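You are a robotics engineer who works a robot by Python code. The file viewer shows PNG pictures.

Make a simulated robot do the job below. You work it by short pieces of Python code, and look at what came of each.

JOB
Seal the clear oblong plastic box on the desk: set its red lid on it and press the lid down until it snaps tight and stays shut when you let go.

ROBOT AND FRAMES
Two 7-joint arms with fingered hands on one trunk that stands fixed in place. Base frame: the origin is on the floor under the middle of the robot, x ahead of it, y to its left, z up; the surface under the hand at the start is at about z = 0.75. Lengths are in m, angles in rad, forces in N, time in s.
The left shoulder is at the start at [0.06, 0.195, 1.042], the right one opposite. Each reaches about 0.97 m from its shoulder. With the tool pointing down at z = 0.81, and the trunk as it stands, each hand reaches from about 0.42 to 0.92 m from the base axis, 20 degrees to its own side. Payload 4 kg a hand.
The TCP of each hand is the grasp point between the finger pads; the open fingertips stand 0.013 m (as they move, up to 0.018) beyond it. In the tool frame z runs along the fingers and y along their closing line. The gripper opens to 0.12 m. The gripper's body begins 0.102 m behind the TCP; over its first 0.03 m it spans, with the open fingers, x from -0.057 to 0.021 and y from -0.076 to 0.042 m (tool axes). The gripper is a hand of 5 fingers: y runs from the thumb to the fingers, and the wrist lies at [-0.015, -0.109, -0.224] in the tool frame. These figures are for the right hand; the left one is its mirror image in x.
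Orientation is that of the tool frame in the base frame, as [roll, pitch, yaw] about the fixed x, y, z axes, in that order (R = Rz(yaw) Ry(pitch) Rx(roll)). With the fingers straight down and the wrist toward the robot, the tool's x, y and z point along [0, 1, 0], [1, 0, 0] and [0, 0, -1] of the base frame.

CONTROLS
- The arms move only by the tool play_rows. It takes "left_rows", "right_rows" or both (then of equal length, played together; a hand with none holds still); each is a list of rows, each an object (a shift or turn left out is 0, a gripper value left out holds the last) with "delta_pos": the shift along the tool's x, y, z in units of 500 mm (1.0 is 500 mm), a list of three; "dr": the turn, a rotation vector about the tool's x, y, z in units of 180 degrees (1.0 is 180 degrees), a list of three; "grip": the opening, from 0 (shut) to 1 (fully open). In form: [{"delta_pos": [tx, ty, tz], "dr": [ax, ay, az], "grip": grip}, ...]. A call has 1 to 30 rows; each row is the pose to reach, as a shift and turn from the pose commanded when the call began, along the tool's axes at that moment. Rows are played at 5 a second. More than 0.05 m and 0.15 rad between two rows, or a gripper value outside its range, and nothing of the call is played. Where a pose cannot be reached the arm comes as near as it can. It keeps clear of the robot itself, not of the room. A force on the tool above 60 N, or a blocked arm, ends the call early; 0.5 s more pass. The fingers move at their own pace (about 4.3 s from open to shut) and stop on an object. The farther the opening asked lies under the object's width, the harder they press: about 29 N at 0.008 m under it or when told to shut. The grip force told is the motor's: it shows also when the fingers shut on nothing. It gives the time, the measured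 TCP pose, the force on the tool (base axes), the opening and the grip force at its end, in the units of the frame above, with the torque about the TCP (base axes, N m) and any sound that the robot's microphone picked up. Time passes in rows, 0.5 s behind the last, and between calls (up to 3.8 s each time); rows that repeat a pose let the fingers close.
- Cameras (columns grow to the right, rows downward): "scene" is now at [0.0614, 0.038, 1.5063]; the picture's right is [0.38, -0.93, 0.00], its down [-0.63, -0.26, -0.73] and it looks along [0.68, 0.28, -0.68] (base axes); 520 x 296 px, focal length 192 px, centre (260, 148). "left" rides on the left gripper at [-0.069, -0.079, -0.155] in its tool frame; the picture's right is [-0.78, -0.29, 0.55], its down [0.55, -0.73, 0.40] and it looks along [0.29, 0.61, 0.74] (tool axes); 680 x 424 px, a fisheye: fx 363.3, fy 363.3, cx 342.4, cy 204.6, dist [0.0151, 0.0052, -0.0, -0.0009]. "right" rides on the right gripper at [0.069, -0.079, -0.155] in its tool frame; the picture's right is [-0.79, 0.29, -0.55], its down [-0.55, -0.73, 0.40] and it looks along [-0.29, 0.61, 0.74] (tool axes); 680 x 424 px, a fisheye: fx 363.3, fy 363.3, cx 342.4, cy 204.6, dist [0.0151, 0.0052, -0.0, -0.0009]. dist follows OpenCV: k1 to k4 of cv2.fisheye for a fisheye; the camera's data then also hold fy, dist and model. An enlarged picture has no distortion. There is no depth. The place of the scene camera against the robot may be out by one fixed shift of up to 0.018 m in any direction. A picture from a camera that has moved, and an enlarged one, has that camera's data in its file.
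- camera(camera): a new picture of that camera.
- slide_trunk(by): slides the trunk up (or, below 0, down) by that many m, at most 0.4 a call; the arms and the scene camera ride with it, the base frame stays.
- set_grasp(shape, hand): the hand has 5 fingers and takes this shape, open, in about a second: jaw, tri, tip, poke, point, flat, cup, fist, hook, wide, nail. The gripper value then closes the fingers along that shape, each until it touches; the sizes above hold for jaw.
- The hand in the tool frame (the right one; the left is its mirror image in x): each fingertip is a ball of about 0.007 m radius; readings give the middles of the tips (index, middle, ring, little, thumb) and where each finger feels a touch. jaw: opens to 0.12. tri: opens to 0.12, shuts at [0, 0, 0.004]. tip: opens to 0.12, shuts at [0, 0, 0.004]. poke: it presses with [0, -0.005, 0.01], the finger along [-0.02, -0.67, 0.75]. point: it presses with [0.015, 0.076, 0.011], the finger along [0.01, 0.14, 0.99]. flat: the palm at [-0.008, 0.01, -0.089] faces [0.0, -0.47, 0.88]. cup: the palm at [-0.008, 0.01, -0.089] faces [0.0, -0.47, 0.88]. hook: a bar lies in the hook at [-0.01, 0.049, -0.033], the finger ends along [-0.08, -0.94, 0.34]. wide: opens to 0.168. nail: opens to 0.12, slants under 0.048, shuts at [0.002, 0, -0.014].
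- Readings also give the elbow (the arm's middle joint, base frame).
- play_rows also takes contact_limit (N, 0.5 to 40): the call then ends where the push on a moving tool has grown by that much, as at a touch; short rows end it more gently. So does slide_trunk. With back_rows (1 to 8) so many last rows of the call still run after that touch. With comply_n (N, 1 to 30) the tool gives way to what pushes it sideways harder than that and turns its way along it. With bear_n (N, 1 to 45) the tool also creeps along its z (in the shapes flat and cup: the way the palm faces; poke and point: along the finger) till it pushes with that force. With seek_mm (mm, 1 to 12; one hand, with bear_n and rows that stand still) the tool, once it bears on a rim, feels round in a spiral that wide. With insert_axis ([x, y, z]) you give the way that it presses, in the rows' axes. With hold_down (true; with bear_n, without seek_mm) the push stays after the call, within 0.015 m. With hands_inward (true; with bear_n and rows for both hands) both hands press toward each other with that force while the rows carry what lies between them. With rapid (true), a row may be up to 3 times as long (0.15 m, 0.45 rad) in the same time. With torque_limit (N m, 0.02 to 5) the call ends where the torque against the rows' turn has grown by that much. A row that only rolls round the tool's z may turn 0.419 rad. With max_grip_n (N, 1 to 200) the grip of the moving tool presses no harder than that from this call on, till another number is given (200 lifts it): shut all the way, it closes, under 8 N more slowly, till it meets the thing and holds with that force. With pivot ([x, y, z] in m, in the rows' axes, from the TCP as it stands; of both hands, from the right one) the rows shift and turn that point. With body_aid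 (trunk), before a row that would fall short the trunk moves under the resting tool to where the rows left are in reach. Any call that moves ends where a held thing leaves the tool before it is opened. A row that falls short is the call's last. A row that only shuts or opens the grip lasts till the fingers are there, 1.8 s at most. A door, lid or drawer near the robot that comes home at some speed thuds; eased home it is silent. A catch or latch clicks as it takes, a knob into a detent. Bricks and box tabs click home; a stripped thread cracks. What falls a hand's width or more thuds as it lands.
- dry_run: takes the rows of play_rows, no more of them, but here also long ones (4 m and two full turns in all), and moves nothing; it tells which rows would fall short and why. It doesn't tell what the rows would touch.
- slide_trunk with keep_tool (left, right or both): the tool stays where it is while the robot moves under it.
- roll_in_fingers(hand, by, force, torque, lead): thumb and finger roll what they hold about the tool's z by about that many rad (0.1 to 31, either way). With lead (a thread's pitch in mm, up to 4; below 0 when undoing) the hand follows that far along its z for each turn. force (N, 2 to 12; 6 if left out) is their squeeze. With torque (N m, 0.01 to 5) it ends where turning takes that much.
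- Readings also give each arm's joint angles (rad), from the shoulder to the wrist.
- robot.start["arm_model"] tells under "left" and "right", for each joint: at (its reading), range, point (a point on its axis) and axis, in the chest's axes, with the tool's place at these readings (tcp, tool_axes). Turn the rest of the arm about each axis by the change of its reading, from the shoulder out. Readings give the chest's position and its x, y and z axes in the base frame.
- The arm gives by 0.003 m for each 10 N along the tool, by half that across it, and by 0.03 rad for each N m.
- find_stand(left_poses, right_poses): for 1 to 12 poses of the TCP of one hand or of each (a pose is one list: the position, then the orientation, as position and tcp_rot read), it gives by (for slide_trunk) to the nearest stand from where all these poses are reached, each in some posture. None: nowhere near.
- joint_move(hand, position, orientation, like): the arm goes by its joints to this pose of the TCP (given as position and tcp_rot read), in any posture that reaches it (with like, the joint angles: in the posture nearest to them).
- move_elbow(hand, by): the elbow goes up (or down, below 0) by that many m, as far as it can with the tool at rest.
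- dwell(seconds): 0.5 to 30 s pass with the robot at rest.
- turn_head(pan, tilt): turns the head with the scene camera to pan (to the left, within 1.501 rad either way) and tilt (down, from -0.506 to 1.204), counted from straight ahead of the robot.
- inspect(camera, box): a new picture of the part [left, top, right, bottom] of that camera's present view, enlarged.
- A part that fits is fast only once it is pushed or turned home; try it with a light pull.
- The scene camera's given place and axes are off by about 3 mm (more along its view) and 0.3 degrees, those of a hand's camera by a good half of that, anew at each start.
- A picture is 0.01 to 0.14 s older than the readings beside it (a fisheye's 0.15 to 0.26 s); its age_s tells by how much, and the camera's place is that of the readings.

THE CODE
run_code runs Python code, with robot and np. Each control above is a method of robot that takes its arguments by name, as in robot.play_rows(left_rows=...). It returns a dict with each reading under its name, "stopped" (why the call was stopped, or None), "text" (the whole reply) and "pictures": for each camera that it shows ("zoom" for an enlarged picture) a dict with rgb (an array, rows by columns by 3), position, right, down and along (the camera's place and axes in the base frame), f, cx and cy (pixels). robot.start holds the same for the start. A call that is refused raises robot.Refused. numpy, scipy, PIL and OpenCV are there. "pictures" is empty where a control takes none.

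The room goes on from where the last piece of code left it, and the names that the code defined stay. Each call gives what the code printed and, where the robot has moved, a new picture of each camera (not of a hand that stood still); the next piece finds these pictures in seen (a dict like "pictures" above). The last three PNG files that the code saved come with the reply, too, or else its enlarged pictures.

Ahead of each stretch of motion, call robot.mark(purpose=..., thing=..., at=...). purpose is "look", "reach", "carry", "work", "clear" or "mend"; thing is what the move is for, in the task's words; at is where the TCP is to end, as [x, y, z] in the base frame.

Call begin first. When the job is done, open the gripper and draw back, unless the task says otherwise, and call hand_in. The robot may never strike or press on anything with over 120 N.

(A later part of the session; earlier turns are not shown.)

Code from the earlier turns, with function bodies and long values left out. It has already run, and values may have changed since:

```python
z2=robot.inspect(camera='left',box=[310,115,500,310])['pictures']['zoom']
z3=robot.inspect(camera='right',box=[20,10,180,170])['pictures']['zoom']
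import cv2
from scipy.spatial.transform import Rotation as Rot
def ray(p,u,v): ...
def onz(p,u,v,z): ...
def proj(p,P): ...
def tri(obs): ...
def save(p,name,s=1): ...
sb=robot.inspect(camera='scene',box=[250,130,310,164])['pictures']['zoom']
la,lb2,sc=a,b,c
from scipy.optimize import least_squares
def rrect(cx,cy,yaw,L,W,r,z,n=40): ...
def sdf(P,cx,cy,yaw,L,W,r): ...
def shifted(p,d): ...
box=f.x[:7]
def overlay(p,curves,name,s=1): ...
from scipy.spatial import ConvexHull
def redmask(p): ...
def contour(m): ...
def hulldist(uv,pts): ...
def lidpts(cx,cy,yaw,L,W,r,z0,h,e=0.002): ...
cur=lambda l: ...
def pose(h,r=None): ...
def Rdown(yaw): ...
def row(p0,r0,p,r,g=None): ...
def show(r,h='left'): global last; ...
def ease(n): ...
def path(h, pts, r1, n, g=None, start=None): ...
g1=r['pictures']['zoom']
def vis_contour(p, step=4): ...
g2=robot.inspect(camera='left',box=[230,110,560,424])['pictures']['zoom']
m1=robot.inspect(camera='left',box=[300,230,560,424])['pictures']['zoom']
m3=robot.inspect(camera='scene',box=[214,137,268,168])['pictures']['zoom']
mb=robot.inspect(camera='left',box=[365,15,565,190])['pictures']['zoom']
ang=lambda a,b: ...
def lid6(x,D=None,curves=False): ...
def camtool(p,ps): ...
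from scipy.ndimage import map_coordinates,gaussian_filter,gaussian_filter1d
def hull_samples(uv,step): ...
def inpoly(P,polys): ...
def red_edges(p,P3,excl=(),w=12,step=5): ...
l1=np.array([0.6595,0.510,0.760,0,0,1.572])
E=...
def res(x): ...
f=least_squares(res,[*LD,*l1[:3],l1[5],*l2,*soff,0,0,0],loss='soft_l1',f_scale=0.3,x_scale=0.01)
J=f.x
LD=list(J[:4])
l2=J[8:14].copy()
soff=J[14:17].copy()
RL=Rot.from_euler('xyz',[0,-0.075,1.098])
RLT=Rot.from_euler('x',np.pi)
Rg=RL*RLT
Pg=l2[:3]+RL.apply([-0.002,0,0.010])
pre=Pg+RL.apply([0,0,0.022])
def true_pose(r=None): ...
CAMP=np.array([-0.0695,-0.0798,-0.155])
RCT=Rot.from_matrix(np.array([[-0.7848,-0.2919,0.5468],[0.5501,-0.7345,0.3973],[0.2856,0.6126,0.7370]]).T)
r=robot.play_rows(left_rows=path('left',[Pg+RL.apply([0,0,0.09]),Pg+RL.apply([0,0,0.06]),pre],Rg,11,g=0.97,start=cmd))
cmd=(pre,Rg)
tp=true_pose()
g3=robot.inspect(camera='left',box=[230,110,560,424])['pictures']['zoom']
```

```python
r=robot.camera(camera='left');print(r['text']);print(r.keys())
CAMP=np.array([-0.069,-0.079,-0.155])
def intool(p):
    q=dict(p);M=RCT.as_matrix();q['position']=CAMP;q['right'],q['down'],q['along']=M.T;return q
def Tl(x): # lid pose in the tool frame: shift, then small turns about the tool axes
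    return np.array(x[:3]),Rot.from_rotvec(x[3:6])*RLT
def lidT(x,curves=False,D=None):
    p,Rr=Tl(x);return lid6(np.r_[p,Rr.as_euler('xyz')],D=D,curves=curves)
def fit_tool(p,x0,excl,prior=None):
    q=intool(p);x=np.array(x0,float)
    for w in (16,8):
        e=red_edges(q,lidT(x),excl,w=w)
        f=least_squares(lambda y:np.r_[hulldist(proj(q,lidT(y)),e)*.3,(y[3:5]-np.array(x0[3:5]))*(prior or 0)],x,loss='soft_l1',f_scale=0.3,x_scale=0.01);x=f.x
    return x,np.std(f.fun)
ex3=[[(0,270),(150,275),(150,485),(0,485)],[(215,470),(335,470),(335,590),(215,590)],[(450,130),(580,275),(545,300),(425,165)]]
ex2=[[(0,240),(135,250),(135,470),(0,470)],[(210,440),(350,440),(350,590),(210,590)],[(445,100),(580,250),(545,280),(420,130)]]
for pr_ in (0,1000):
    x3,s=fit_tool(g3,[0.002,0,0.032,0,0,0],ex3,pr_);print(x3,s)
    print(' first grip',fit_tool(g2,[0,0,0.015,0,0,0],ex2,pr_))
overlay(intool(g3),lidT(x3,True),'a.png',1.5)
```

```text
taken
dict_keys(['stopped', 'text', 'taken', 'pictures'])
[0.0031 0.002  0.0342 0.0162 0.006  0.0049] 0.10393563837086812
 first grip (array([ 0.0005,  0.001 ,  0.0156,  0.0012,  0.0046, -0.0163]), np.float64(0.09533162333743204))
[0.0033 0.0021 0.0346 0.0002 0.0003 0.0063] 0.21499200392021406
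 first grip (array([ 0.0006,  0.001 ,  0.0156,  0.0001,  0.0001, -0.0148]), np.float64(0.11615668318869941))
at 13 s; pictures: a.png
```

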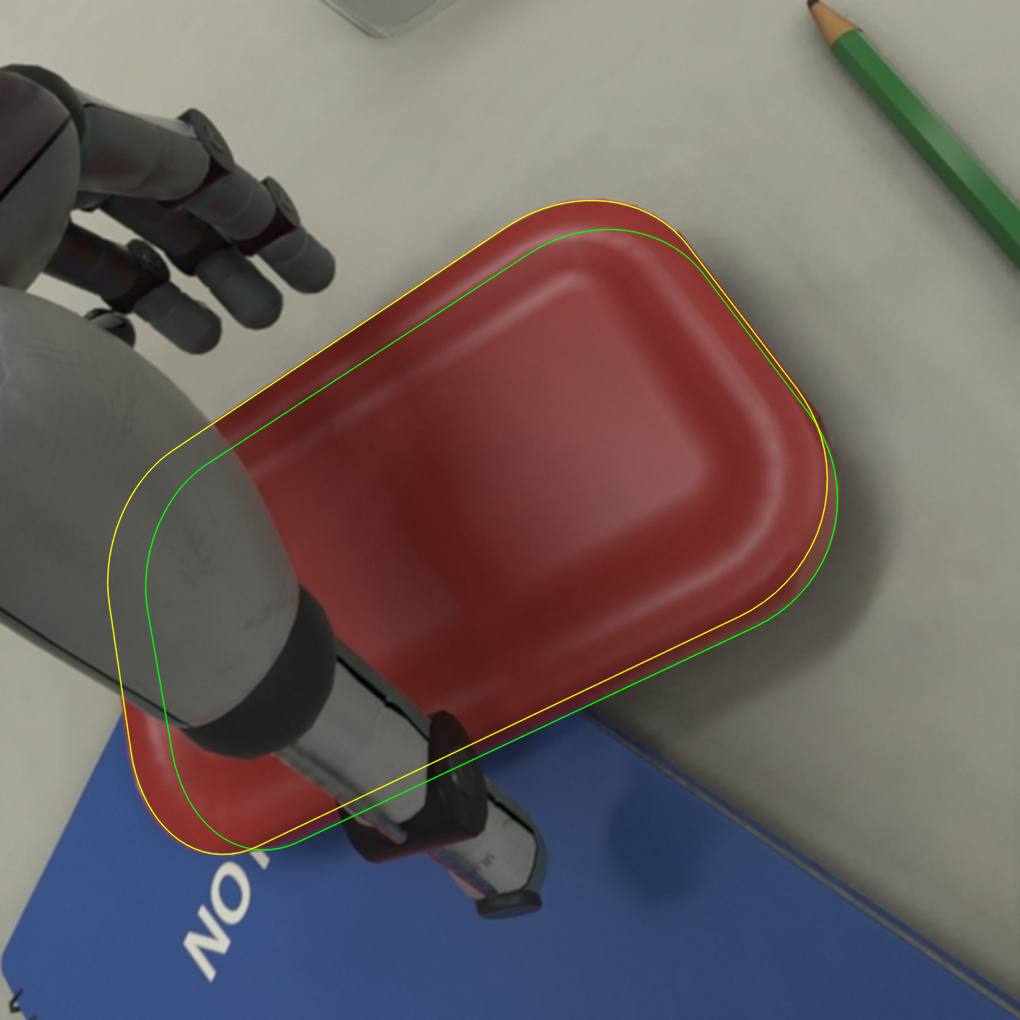

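```python
Pg=cmd[0]+cmd[1].apply([0,0.001,0.0247]);Rg=cmd[1]*Rot.from_rotvec([0,0,0.015])
robot.mark(purpose='mend',thing='red lid',at=Pg.tolist())
r=robot.play_rows(left_rows=path('left',[Pg],Rg,6,g=0.92,start=cmd),contact_limit=3);show(r);cmd=(Pg,Rg)
if r['stopped'] is None:
    show(robot.play_rows(left_rows=[{'grip':0.72}]*3,max_grip_n=12))
g4=robot.inspect(camera='left',box=[230,110,560,424])['pictures']['zoom']
x4,s=fit_tool(g4,[0.003,0.001,0.0095,0.016,0,-0.01],ex2);print(x4,s)
overlay(intool(g4),lidT(x4,True),'a.png',1.5)
save(robot.inspect(camera='scene',box=[214,137,268,168])['pictures']['zoom'],'b.png',2)
```

```text
stopped: None
time_s: 14.9
left_position: [0.7106, 0.4209, 0.7723]
left_tcp_rot: [3.137, -0.072, 1.078]
left_contact_force: [0.7, 0.2, 0.6]
left_moment: [0.03, 0.04, 0.01]
left_finger_gap: 0.1114
left_gripper_force: 0.0
left_shape: jaw
left_fingertips: [[-0.0058, 0.0617, 0.0049], [0.0109, 0.0631, 0.0045], [0.0284, 0.0632, -0.0001], [0.0432, 0.0654, -0.0165], [0.0, -0.0638, 0.0039]]
left_touch: [-, -, -, -, [-0.0016, -0.0632, 0.0096]]
left_joint angles: [0.485, 0.841, 0.218, 1.265, 0.003, 0.468, -1.014]
left_elbow: [0.3196, 0.3861, 1.1924]
left joints allow a turn about the tool's z of: [0.873, -2.618]
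trunk travel left (down, up): [-0.464, 0.126]
chest position: [0.0028, 0.0016, 1.0427]
stopped: None
time_s: 16.2
left_position: [0.7089, 0.4215, 0.7733]
left_tcp_rot: [-3.134, -0.074, 1.079]
left_contact_force: [-1.4, 0.8, 3.7]
left_mean force: [-0.76, 0.35, 2.51]
left_moment: [0.1, 0.19, -0.01]
left_finger_gap: 0.0925
left_gripper_force: 11.2
left_shape: jaw
left_fingertips: [[-0.0059, 0.0532, 0.006], [0.0117, 0.0525, 0.0046], [0.0278, 0.052, 0.0002], [0.0416, 0.0515, -0.0157], [-0.0002, -0.0551, 0.0037]]
left_touch: [[-0.0064, 0.0481, 0.0039], [0.0108, 0.0481, 0.0046], [0.0269, 0.0469, 0.0], -, [-0.0009, -0.0539, 0.0025]]
left_joint angles: [0.475, 0.843, 0.206, 1.258, -0.003, 0.476, -1.002]
left_elbow: [0.317, 0.3853, 1.1907]
left joints allow a turn about the tool's z of: [0.873, -2.618]
trunk travel left (down, up): [-0.464, 0.126]
chest position: [0.0025, 0.0015, 1.0427]
[ 0.0021 -0.0008  0.0081  0.0174  0.0074 -0.0245] 0.12902134191215522
at 16 s; pictures: scene, left, a.png, b.png
```

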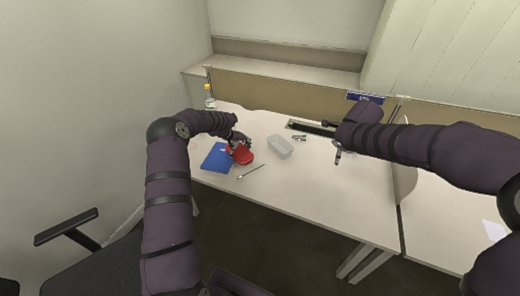

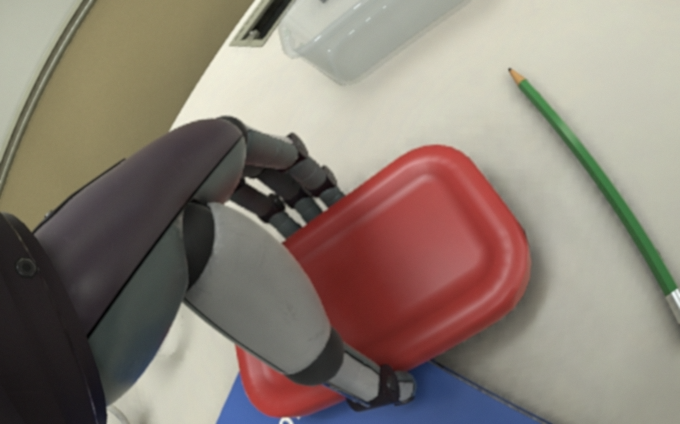

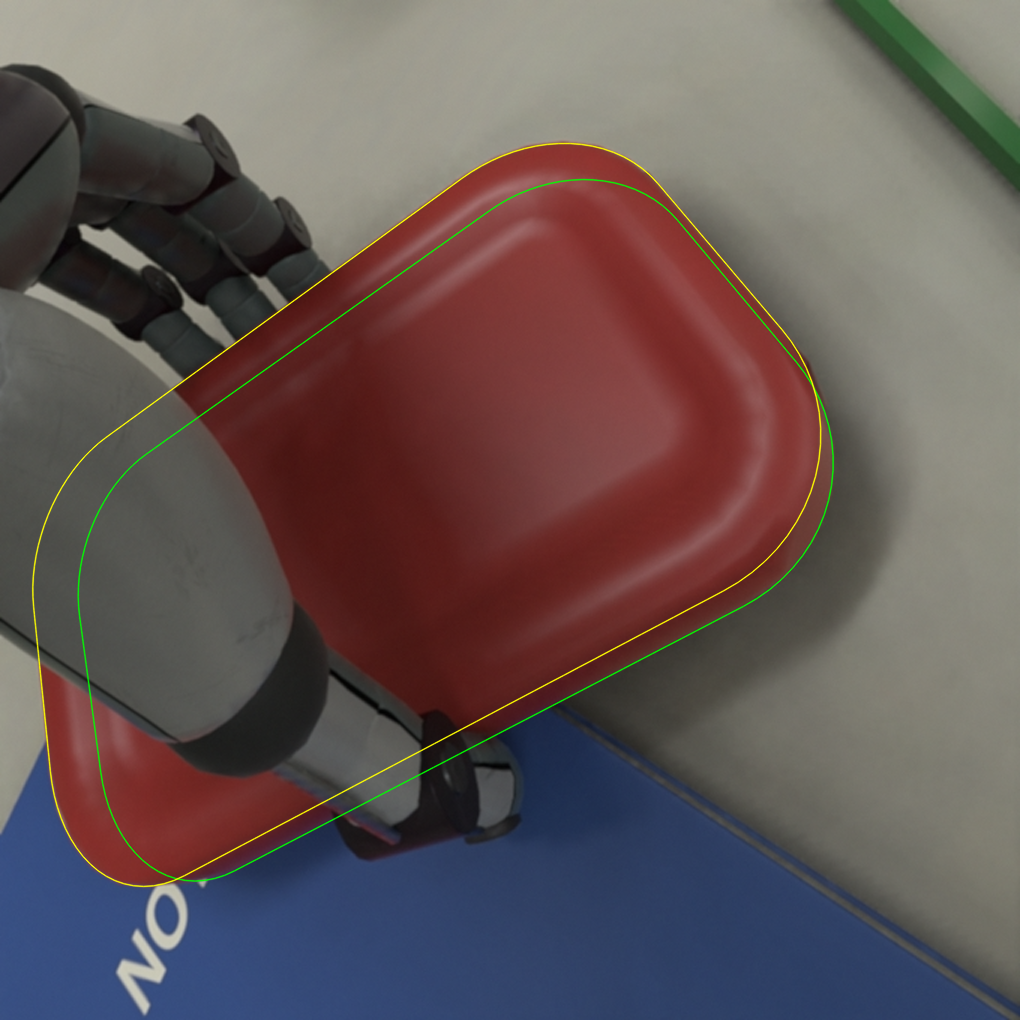

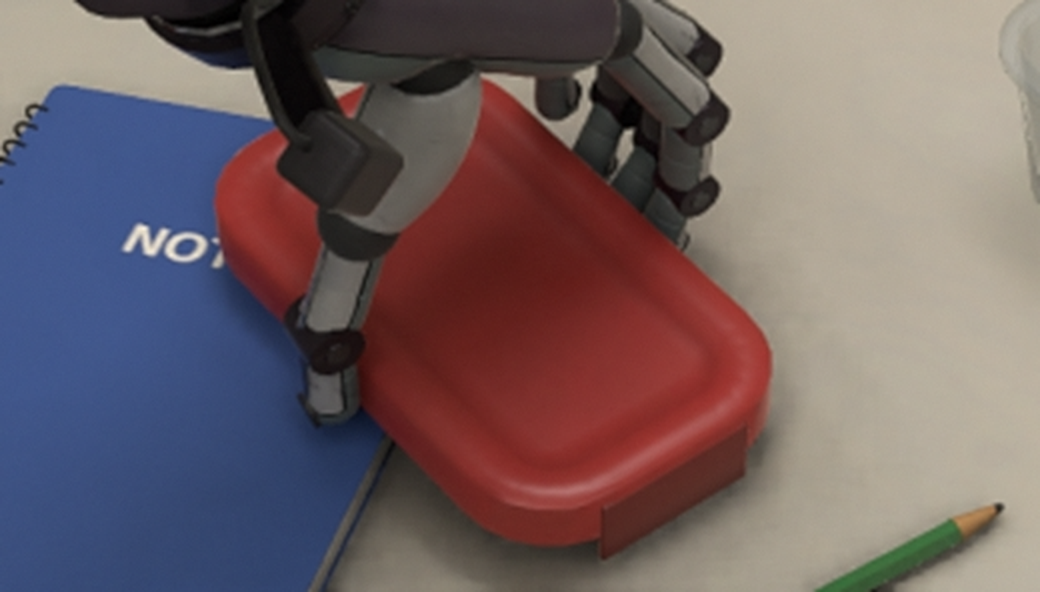

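```python
P1=cmd[0]+[0,0,0.027];R1=Rdown(1.06-np.pi/2)
robot.mark(purpose='carry',thing='red lid',at=P1.tolist())
show(robot.play_rows(left_rows=path('left',[P1],R1,6,start=cmd)));cmd=(P1,R1)
g5=robot.inspect(camera='left',box=[230,110,560,424])['pictures']['zoom']
x5,s=fit_tool(g5,x4,ex2);print(x5,s)
overlay(intool(g5),lidT(x5,True),'a.png',1.5)
save(robot.inspect(camera='scene',box=[214,133,268,164])['pictures']['zoom'],'b.png',2)
```

```text
stopped: None
time_s: 18.1
left_position: [0.7107, 0.4194, 0.8005]
left_tcp_rot: [-3.138, 0.001, 1.062]
left_contact_force: [0.3, 0.2, -0.4]
left_moment: [0.04, 0.02, 0.01]
left_finger_gap: 0.0927
left_gripper_force: 11.9
left_shape: jaw
left_fingertips: [[-0.0059, 0.0532, 0.006], [0.0117, 0.0525, 0.0046], [0.0278, 0.052, 0.0002], [0.0416, 0.0515, -0.0157], [-0.0001, -0.0541, 0.0043]]
left_touch: [[-0.0055, 0.0491, 0.0054], [0.0106, 0.0482, 0.0048], [0.0267, 0.0477, -0.0004], -, [0.0006, -0.0489, -0.0008]]
left_joint angles: [0.499, 0.838, 0.255, 1.18, 0.009, 0.62, -0.993]
left_elbow: [0.3166, 0.3871, 1.196]
left joints allow a turn about the tool's z of: [0.698, -2.618]
trunk travel left (down, up): [-0.464, 0.126]
chest position: [0.0028, 0.0016, 1.0427]
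[ 0.0019 -0.0004  0.0082  0.0165  0.0019 -0.0282] 0.11518179439106062
at 18 s; pictures: scene, left, a.png, b.png
```

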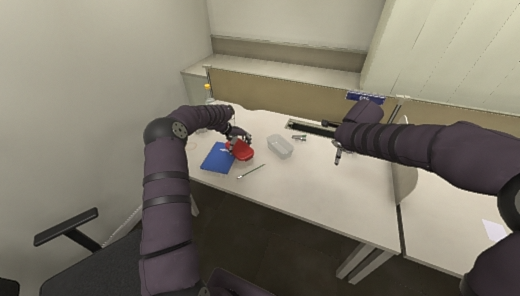

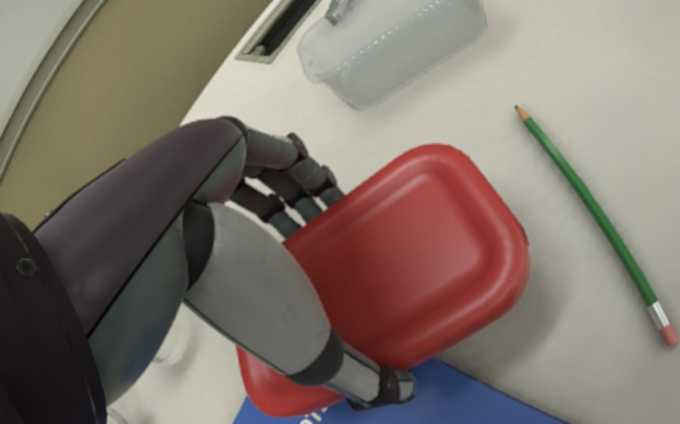

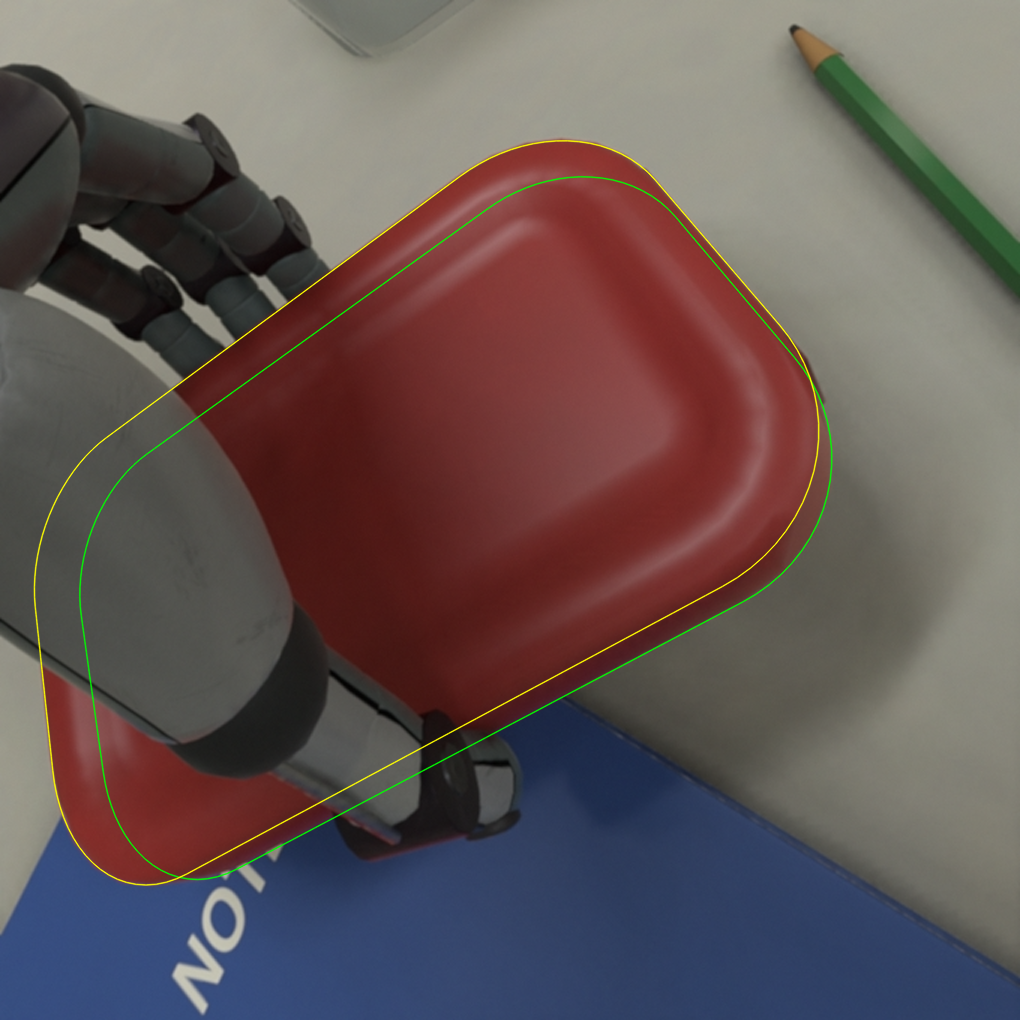

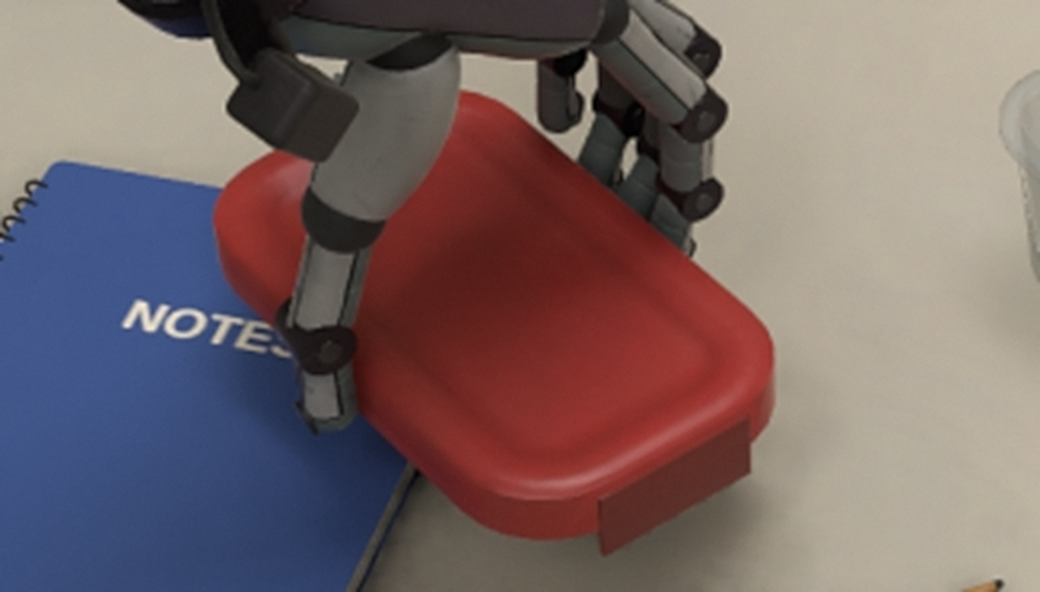

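```python
mb2=robot.inspect(camera='left',box=[290,0,500,130])['pictures']['zoom']
rb=robot.inspect(camera='right',box=[35,5,160,160])['pictures']['zoom']
sb2=robot.inspect(camera='scene',box=[254,130,310,162])['pictures']['zoom']
for p in (mb2,rb,z3,sb2,sb):print(p['position'],p['along'],p['right'])
def rimpts(cx,cy,yaw,L,W,r,z,b=0.002):
    return np.vstack([rrect(cx,cy,yaw,L-2*b*(1-np.cos(t)),W-2*b*(1-np.cos(t)),r-b*(1-np.cos(t)),z+b*np.sin(t)) for t in np.linspace(-np.pi/2,np.pi/2,7)])
def hull_overlay(p,Ps,name,s=1.5,gain=1):
    im=np.asarray(p['rgb']).astype(float);m=np.median(im);im=np.clip((im-m)*gain+m,0,255)
    im=np.ascontiguousarray(cv2.resize(im.astype(np.uint8),None,fx=s,fy=s,interpolation=cv2.INTER_CUBIC))
    cols=[(0,255,0),(255,255,0),(0,255,255),(255,0,255)]
    for i,P in enumerate(Ps):
        uv=hull_samples(proj(p,P),6)[0] if P.shape[1]==3 else P
        for a in uv*s:cv2.circle(im,(int(a[0]),int(a[1])),1,cols[i%4],-1)
    save(im,name)
hull_overlay(mb2,[rimpts(*box)],'a.png',gain=2);hull_overlay(rb,[rimpts(*box)],'b.png',gain=2);hull_overlay(shifted(sb2,soff),[rimpts(*box)],'c.png',2,gain=2)
```

```text
[0.6065 0.3971 0.955 ] [ 0.6717 -0.0476 -0.7392] [-0.6389 -0.5424 -0.5456]
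[0.5975 0.0311 1.1366] [ 0.6112 -0.288  -0.7373] [ 0.2915 -0.784   0.548 ]
[0.5973 0.0308 1.1363] [ 0.612  -0.2873 -0.7369] [ 0.2909 -0.7845  0.5475]
[0.0627 0.0381 1.5062] [ 0.6758  0.2777 -0.6828] [ 0.3801 -0.925   0.    ]
[0.0614 0.038  1.5063] [ 0.6764  0.2776 -0.6822] [ 0.3799 -0.925   0.0003]
at 18 s; pictures: a.png, b.png, c.png
```

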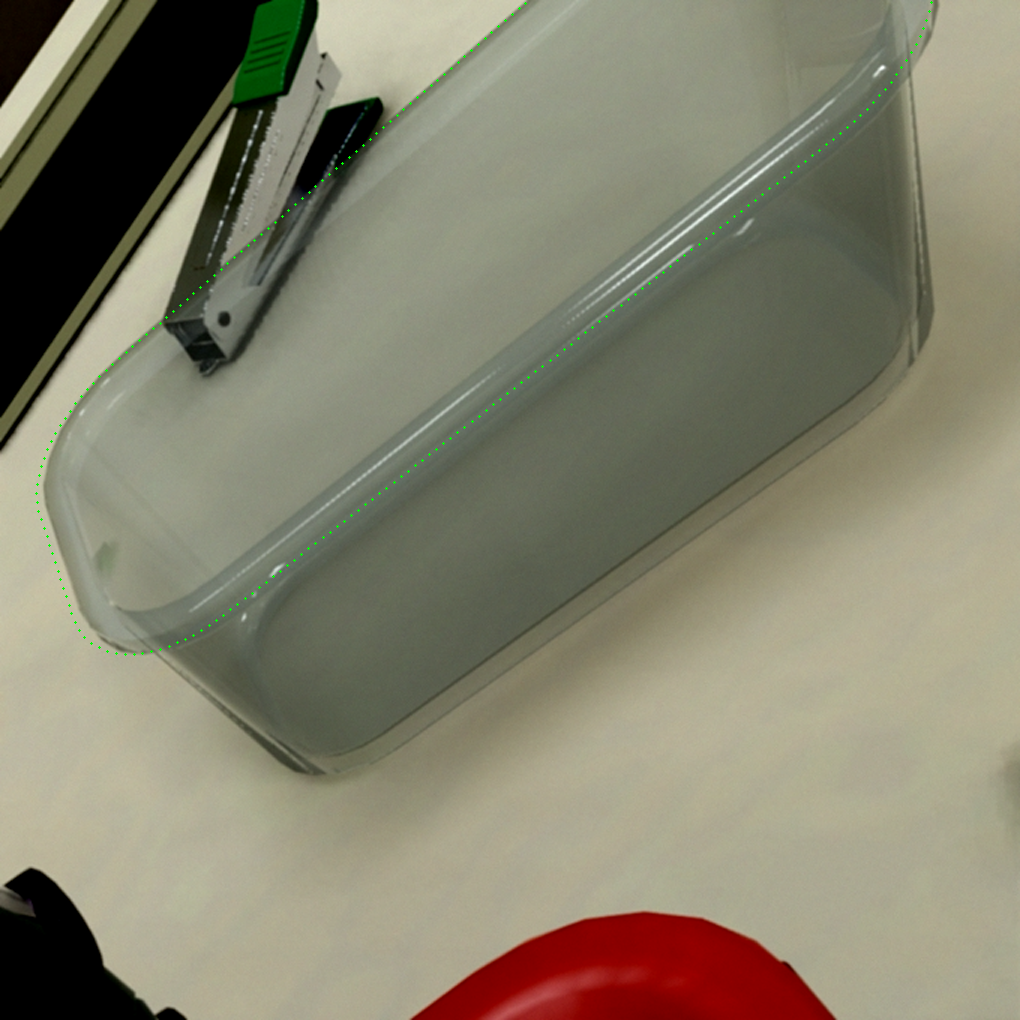

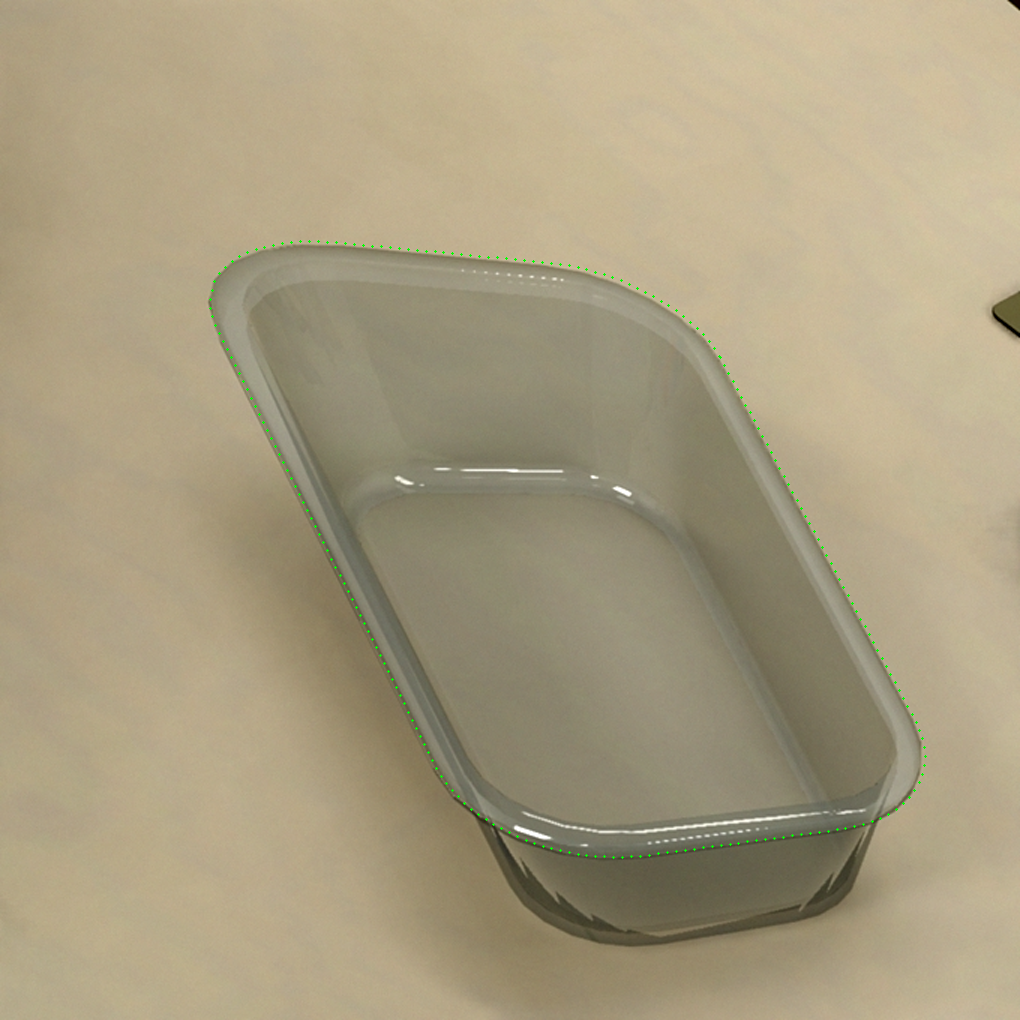

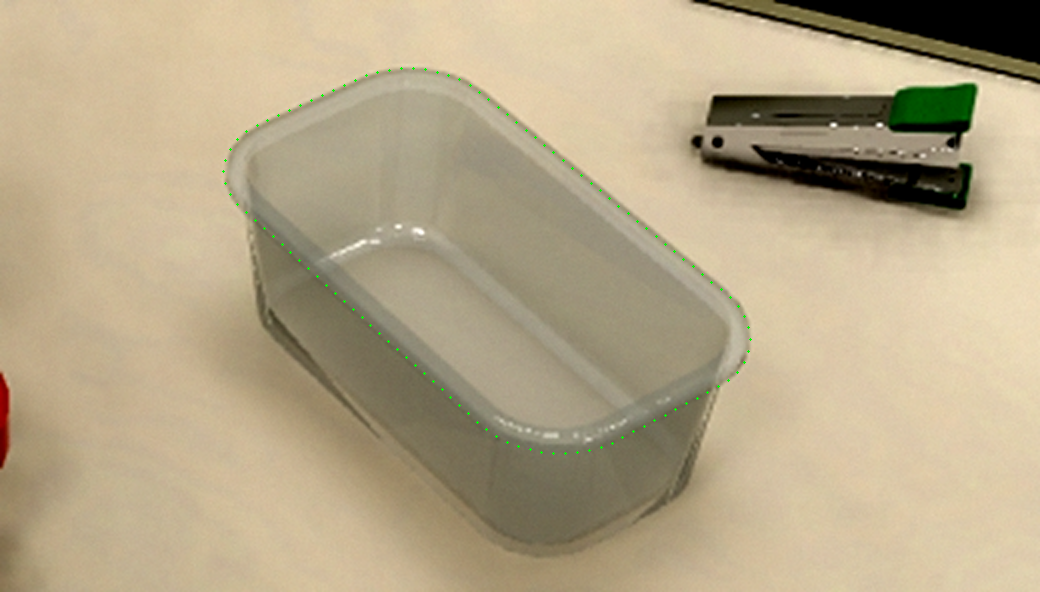

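```python
def tool_for(Pl,Rl,x):
    p,Rr=Tl(x);Rt=Rl*Rr.inv();return np.array(Pl)-Rt.apply(p),Rt
P2,R2=tool_for([0.8233,0.2350,0.829],Rot.from_euler('z',box[2]),x5);print(P2,R2.as_euler('xyz'))
robot.mark(purpose='carry',thing='red lid',at=P2.tolist())
rows=path('left',[cmd[0]+[0.005,-0.01,0.075],P2+[-0.01,0.015,0.02],P2],R2,18,start=cmd)
W_=np.array([cmd[0]+cmd[1].apply(np.array(w['delta_pos'])*.5) for w in rows])
d=(P2-W_)[:,:2]@[0.84,-0.54];print(np.c_[d,W_[:,2]].round(3).T)
assert W_[d<0.12,2].min()>0.835
show(robot.play_rows(left_rows=rows));cmd=(P2,R2)
g6=robot.inspect(camera='left',box=[230,110,560,424])['pictures']['zoom']
x6,s=fit_tool(g6,x5,ex2);print(x6,s)
r6=robot.inspect(camera='right',box=[35,5,160,160])['pictures']['zoom']
s6=robot.inspect(camera='scene',box=[254,130,310,162])['pictures']['zoom']
save(g6,'a.png',1.5);save(r6,'b.png',1.5);save(s6,'c.png',2)
```

```text
[0.8225 0.2333 0.8372] [3.1251 0.0017 0.9714]
[[ 0.195  0.194  0.191  0.185  0.175  0.161  0.144  0.123  0.1    0.078  0.057  0.038  0.024  0.013  0.006  0.002  0.    -0.   ]
 [ 0.802  0.808  0.816  0.825  0.834  0.842  0.848  0.852  0.854  0.855  0.853  0.851  0.848  0.845  0.842  0.839  0.838  0.837]]
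stopped: None
time_s: 22.0
left_position: [0.8235, 0.233, 0.8369]
left_tcp_rot: [3.122, 0.001, 0.97]
left_contact_force: [0.6, 0.7, 0.3]
left_moment: [-0.01, 0.01, -0.01]
left_finger_gap: 0.0926
left_gripper_force: 12.0
left_shape: jaw
left_fingertips: [[-0.0059, 0.0532, 0.006], [0.0108, 0.053, 0.0034], [0.0278, 0.052, 0.0002], [0.0416, 0.0515, -0.0157], [-0.0001, -0.0541, 0.0043]]
left_touch: [[-0.006, 0.0485, 0.0055], [0.0107, 0.0482, 0.0041], [0.0278, 0.048, -0.0001], -, [-0.0003, -0.0491, 0.0001]]
left_joint angles: [0.141, 1.087, 0.225, 0.803, -0.143, 0.731, -0.707]
left_elbow: [0.387, 0.2742, 1.151]
left joints allow a turn about the tool's z of: [0.175, -1.745]
trunk travel left (down, up): [-0.464, 0.126]
chest position: [0.0024, 0.0012, 1.0412]
[ 0.0018 -0.0004  0.0081  0.0161  0.0021 -0.0254] 0.10609921304509783
at 22 s; pictures: scene, left, a.png, b.png, c.png
```

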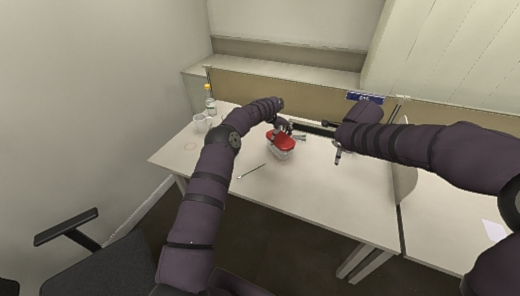

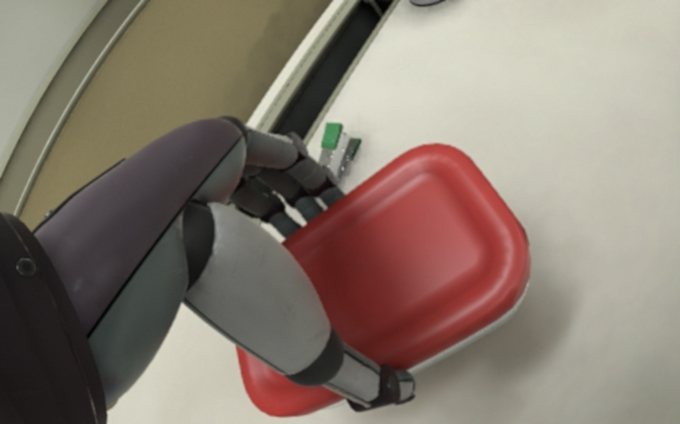

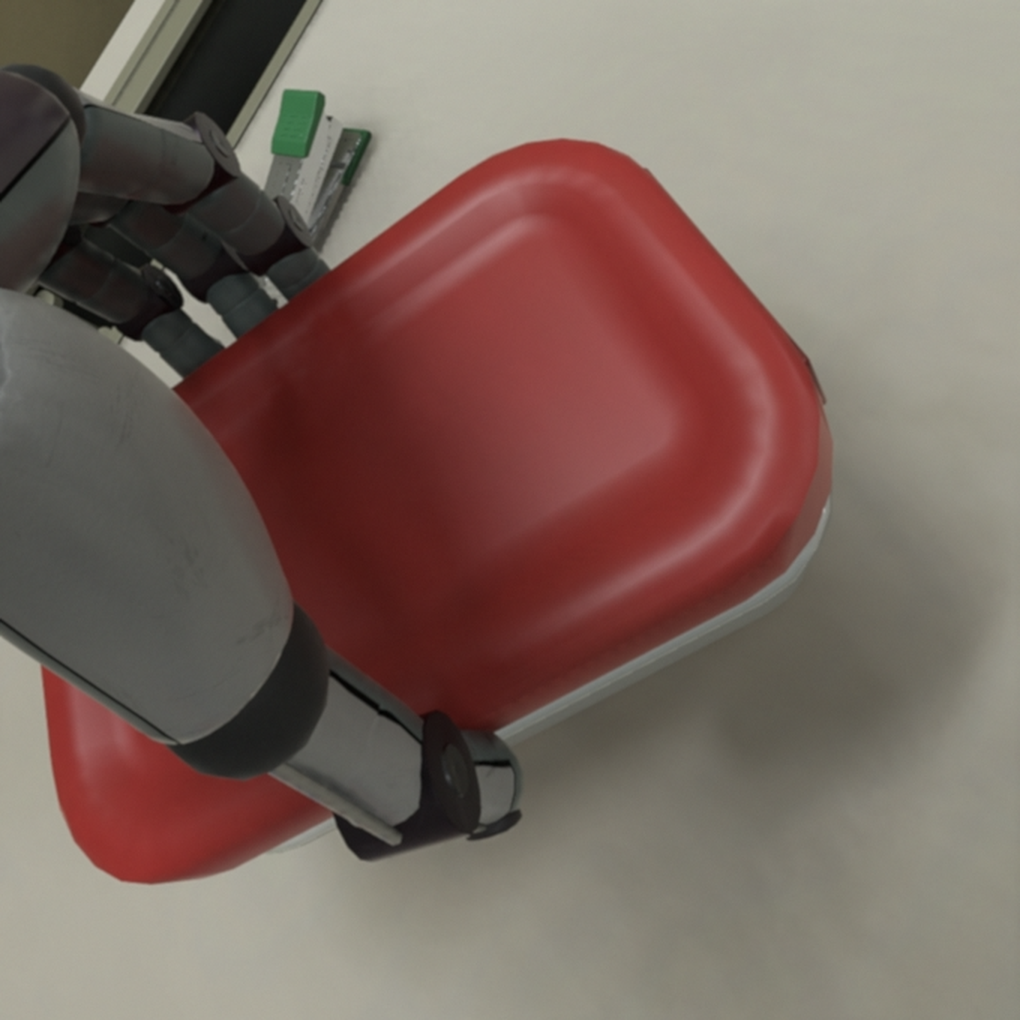

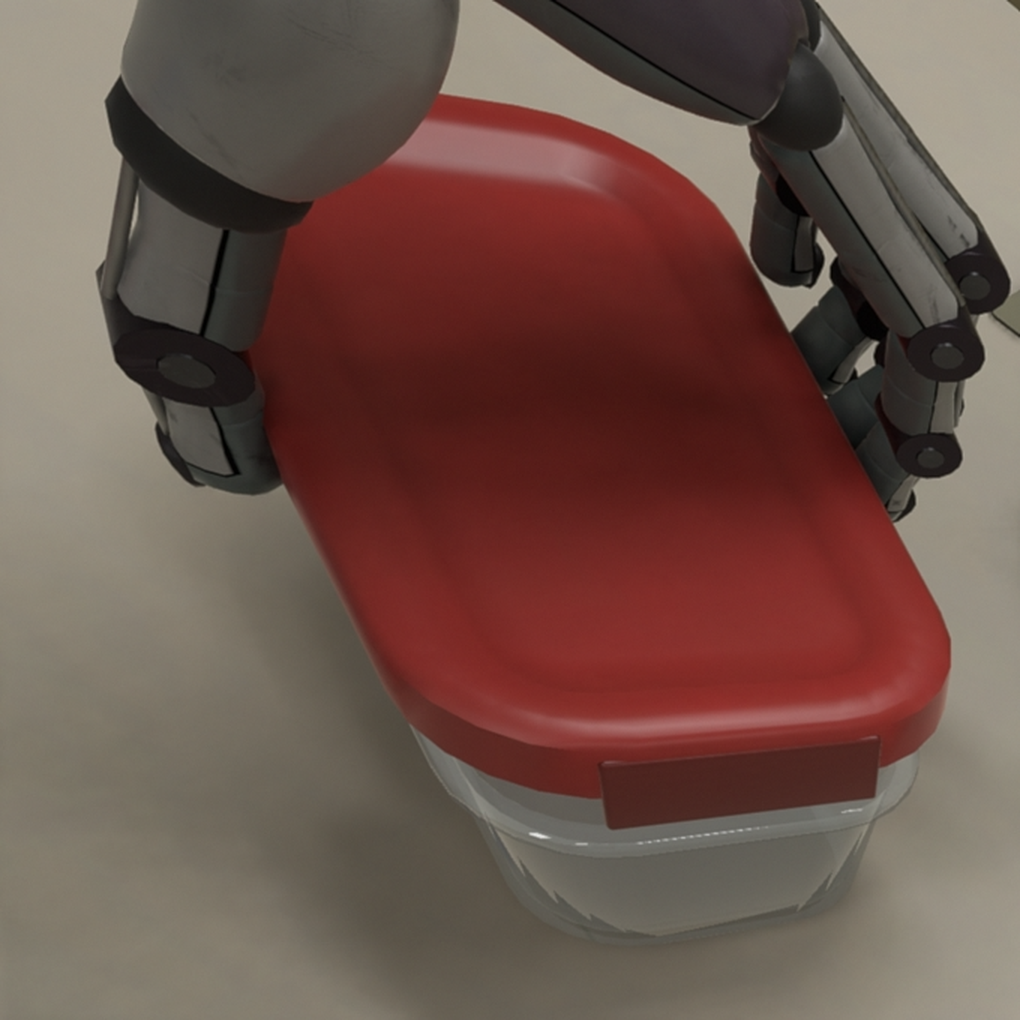

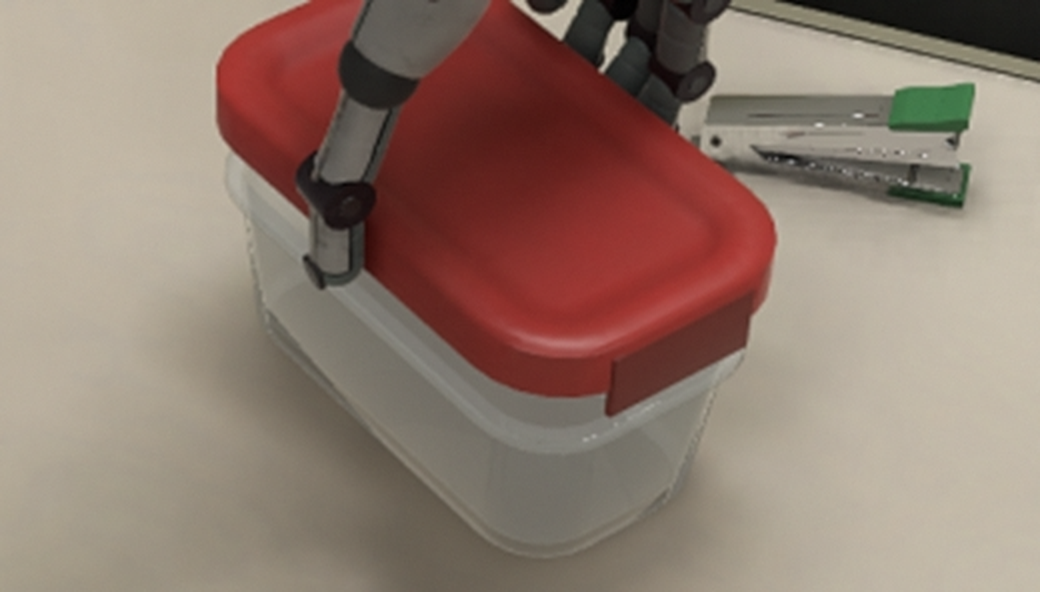

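```python
s6w=robot.inspect(camera='scene',box=[248,124,316,163])['pictures']['zoom']
def reg(a,b,roi):
    x0,y0,x1,y1=roi;G=lambda p:(lambda g:(gaussian_filter(g,1)-gaussian_filter(g,5)).astype(np.float32))(np.log(np.asarray(p['rgb']).astype(float).mean(2)+5))
    A,B=G(a),G(b);m=cv2.matchTemplate(B[y0-8:y1+8,x0-8:x1+8],A[y0:y1,x0:x1],cv2.TM_CCOEFF_NORMED)
    j,i=np.unravel_index(m.argmax(),m.shape);par=lambda u,v,w:(u-w)/(2*(u-2*v+w))
    return np.array([i-8+par(*m[j,i-1:i+2]),j-8+par(*m[j-1:j+2,i])]),m.max()
dr_,q1=reg(rb,r6,(310,560,600,640));ds_,q2=reg(sb2,s6,(365,35,495,108));print(dr_,q1,ds_,q2)
def rim_edges(p,P3,excl=(),w=6,step=5):
    im=np.asarray(p['rgb']).astype(float);ch=gaussian_filter(im[...,0],0.7)
    P,N=hull_samples(proj(p,P3),step);H,W=ch.shape;out=[];t=np.arange(-w,w+.01,0.25)
    ex=inpoly(P,excl) if len(excl) else np.zeros(len(P),bool)
    for a,n,e in zip(P,N,ex):
        if e or not(w<a[0]<W-w and w<a[1]<H-w):continue
        T=np.array([-n[1],n[0]]);q=a+t[:,None]*n
        v=np.mean([map_coordinates(ch,[q[:,1]-.5+k*T[1],q[:,0]-.5+k*T[0]],order=1) for k in(-2,0,2)],0);d=gaussian_filter1d(v,3,order=1);i=np.argmax(d)
        if 2<i<len(t)-3:out.append(q[i])
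    return np.array(out)
er=rim_edges(rb,rimpts(*box));es=rim_edges(shifted(sb2,soff),rimpts(*box),[[(122,103),(358,190),(358,260),(122,260)]],w=3,step=3)
em=rim_edges(mb,rimpts(*box),[[(100,540),(565,325),(600,420),(150,620)]],w=8)
hull_overlay(rb,[er],'a.png',gain=2);hull_overlay(mb,[em],'b.png',gain=2)
g6z=robot.inspect(camera='left',box=[400,260,550,390])['pictures']['zoom']
hull_overlay(g6z,[rimpts(*box)],'c.png',gain=2)
```

```text
[-1.174   0.2018] 0.5715032 [-0.5977 -0.2645] 0.9328814
at 22 s; pictures: a.png, b.png, c.png
```

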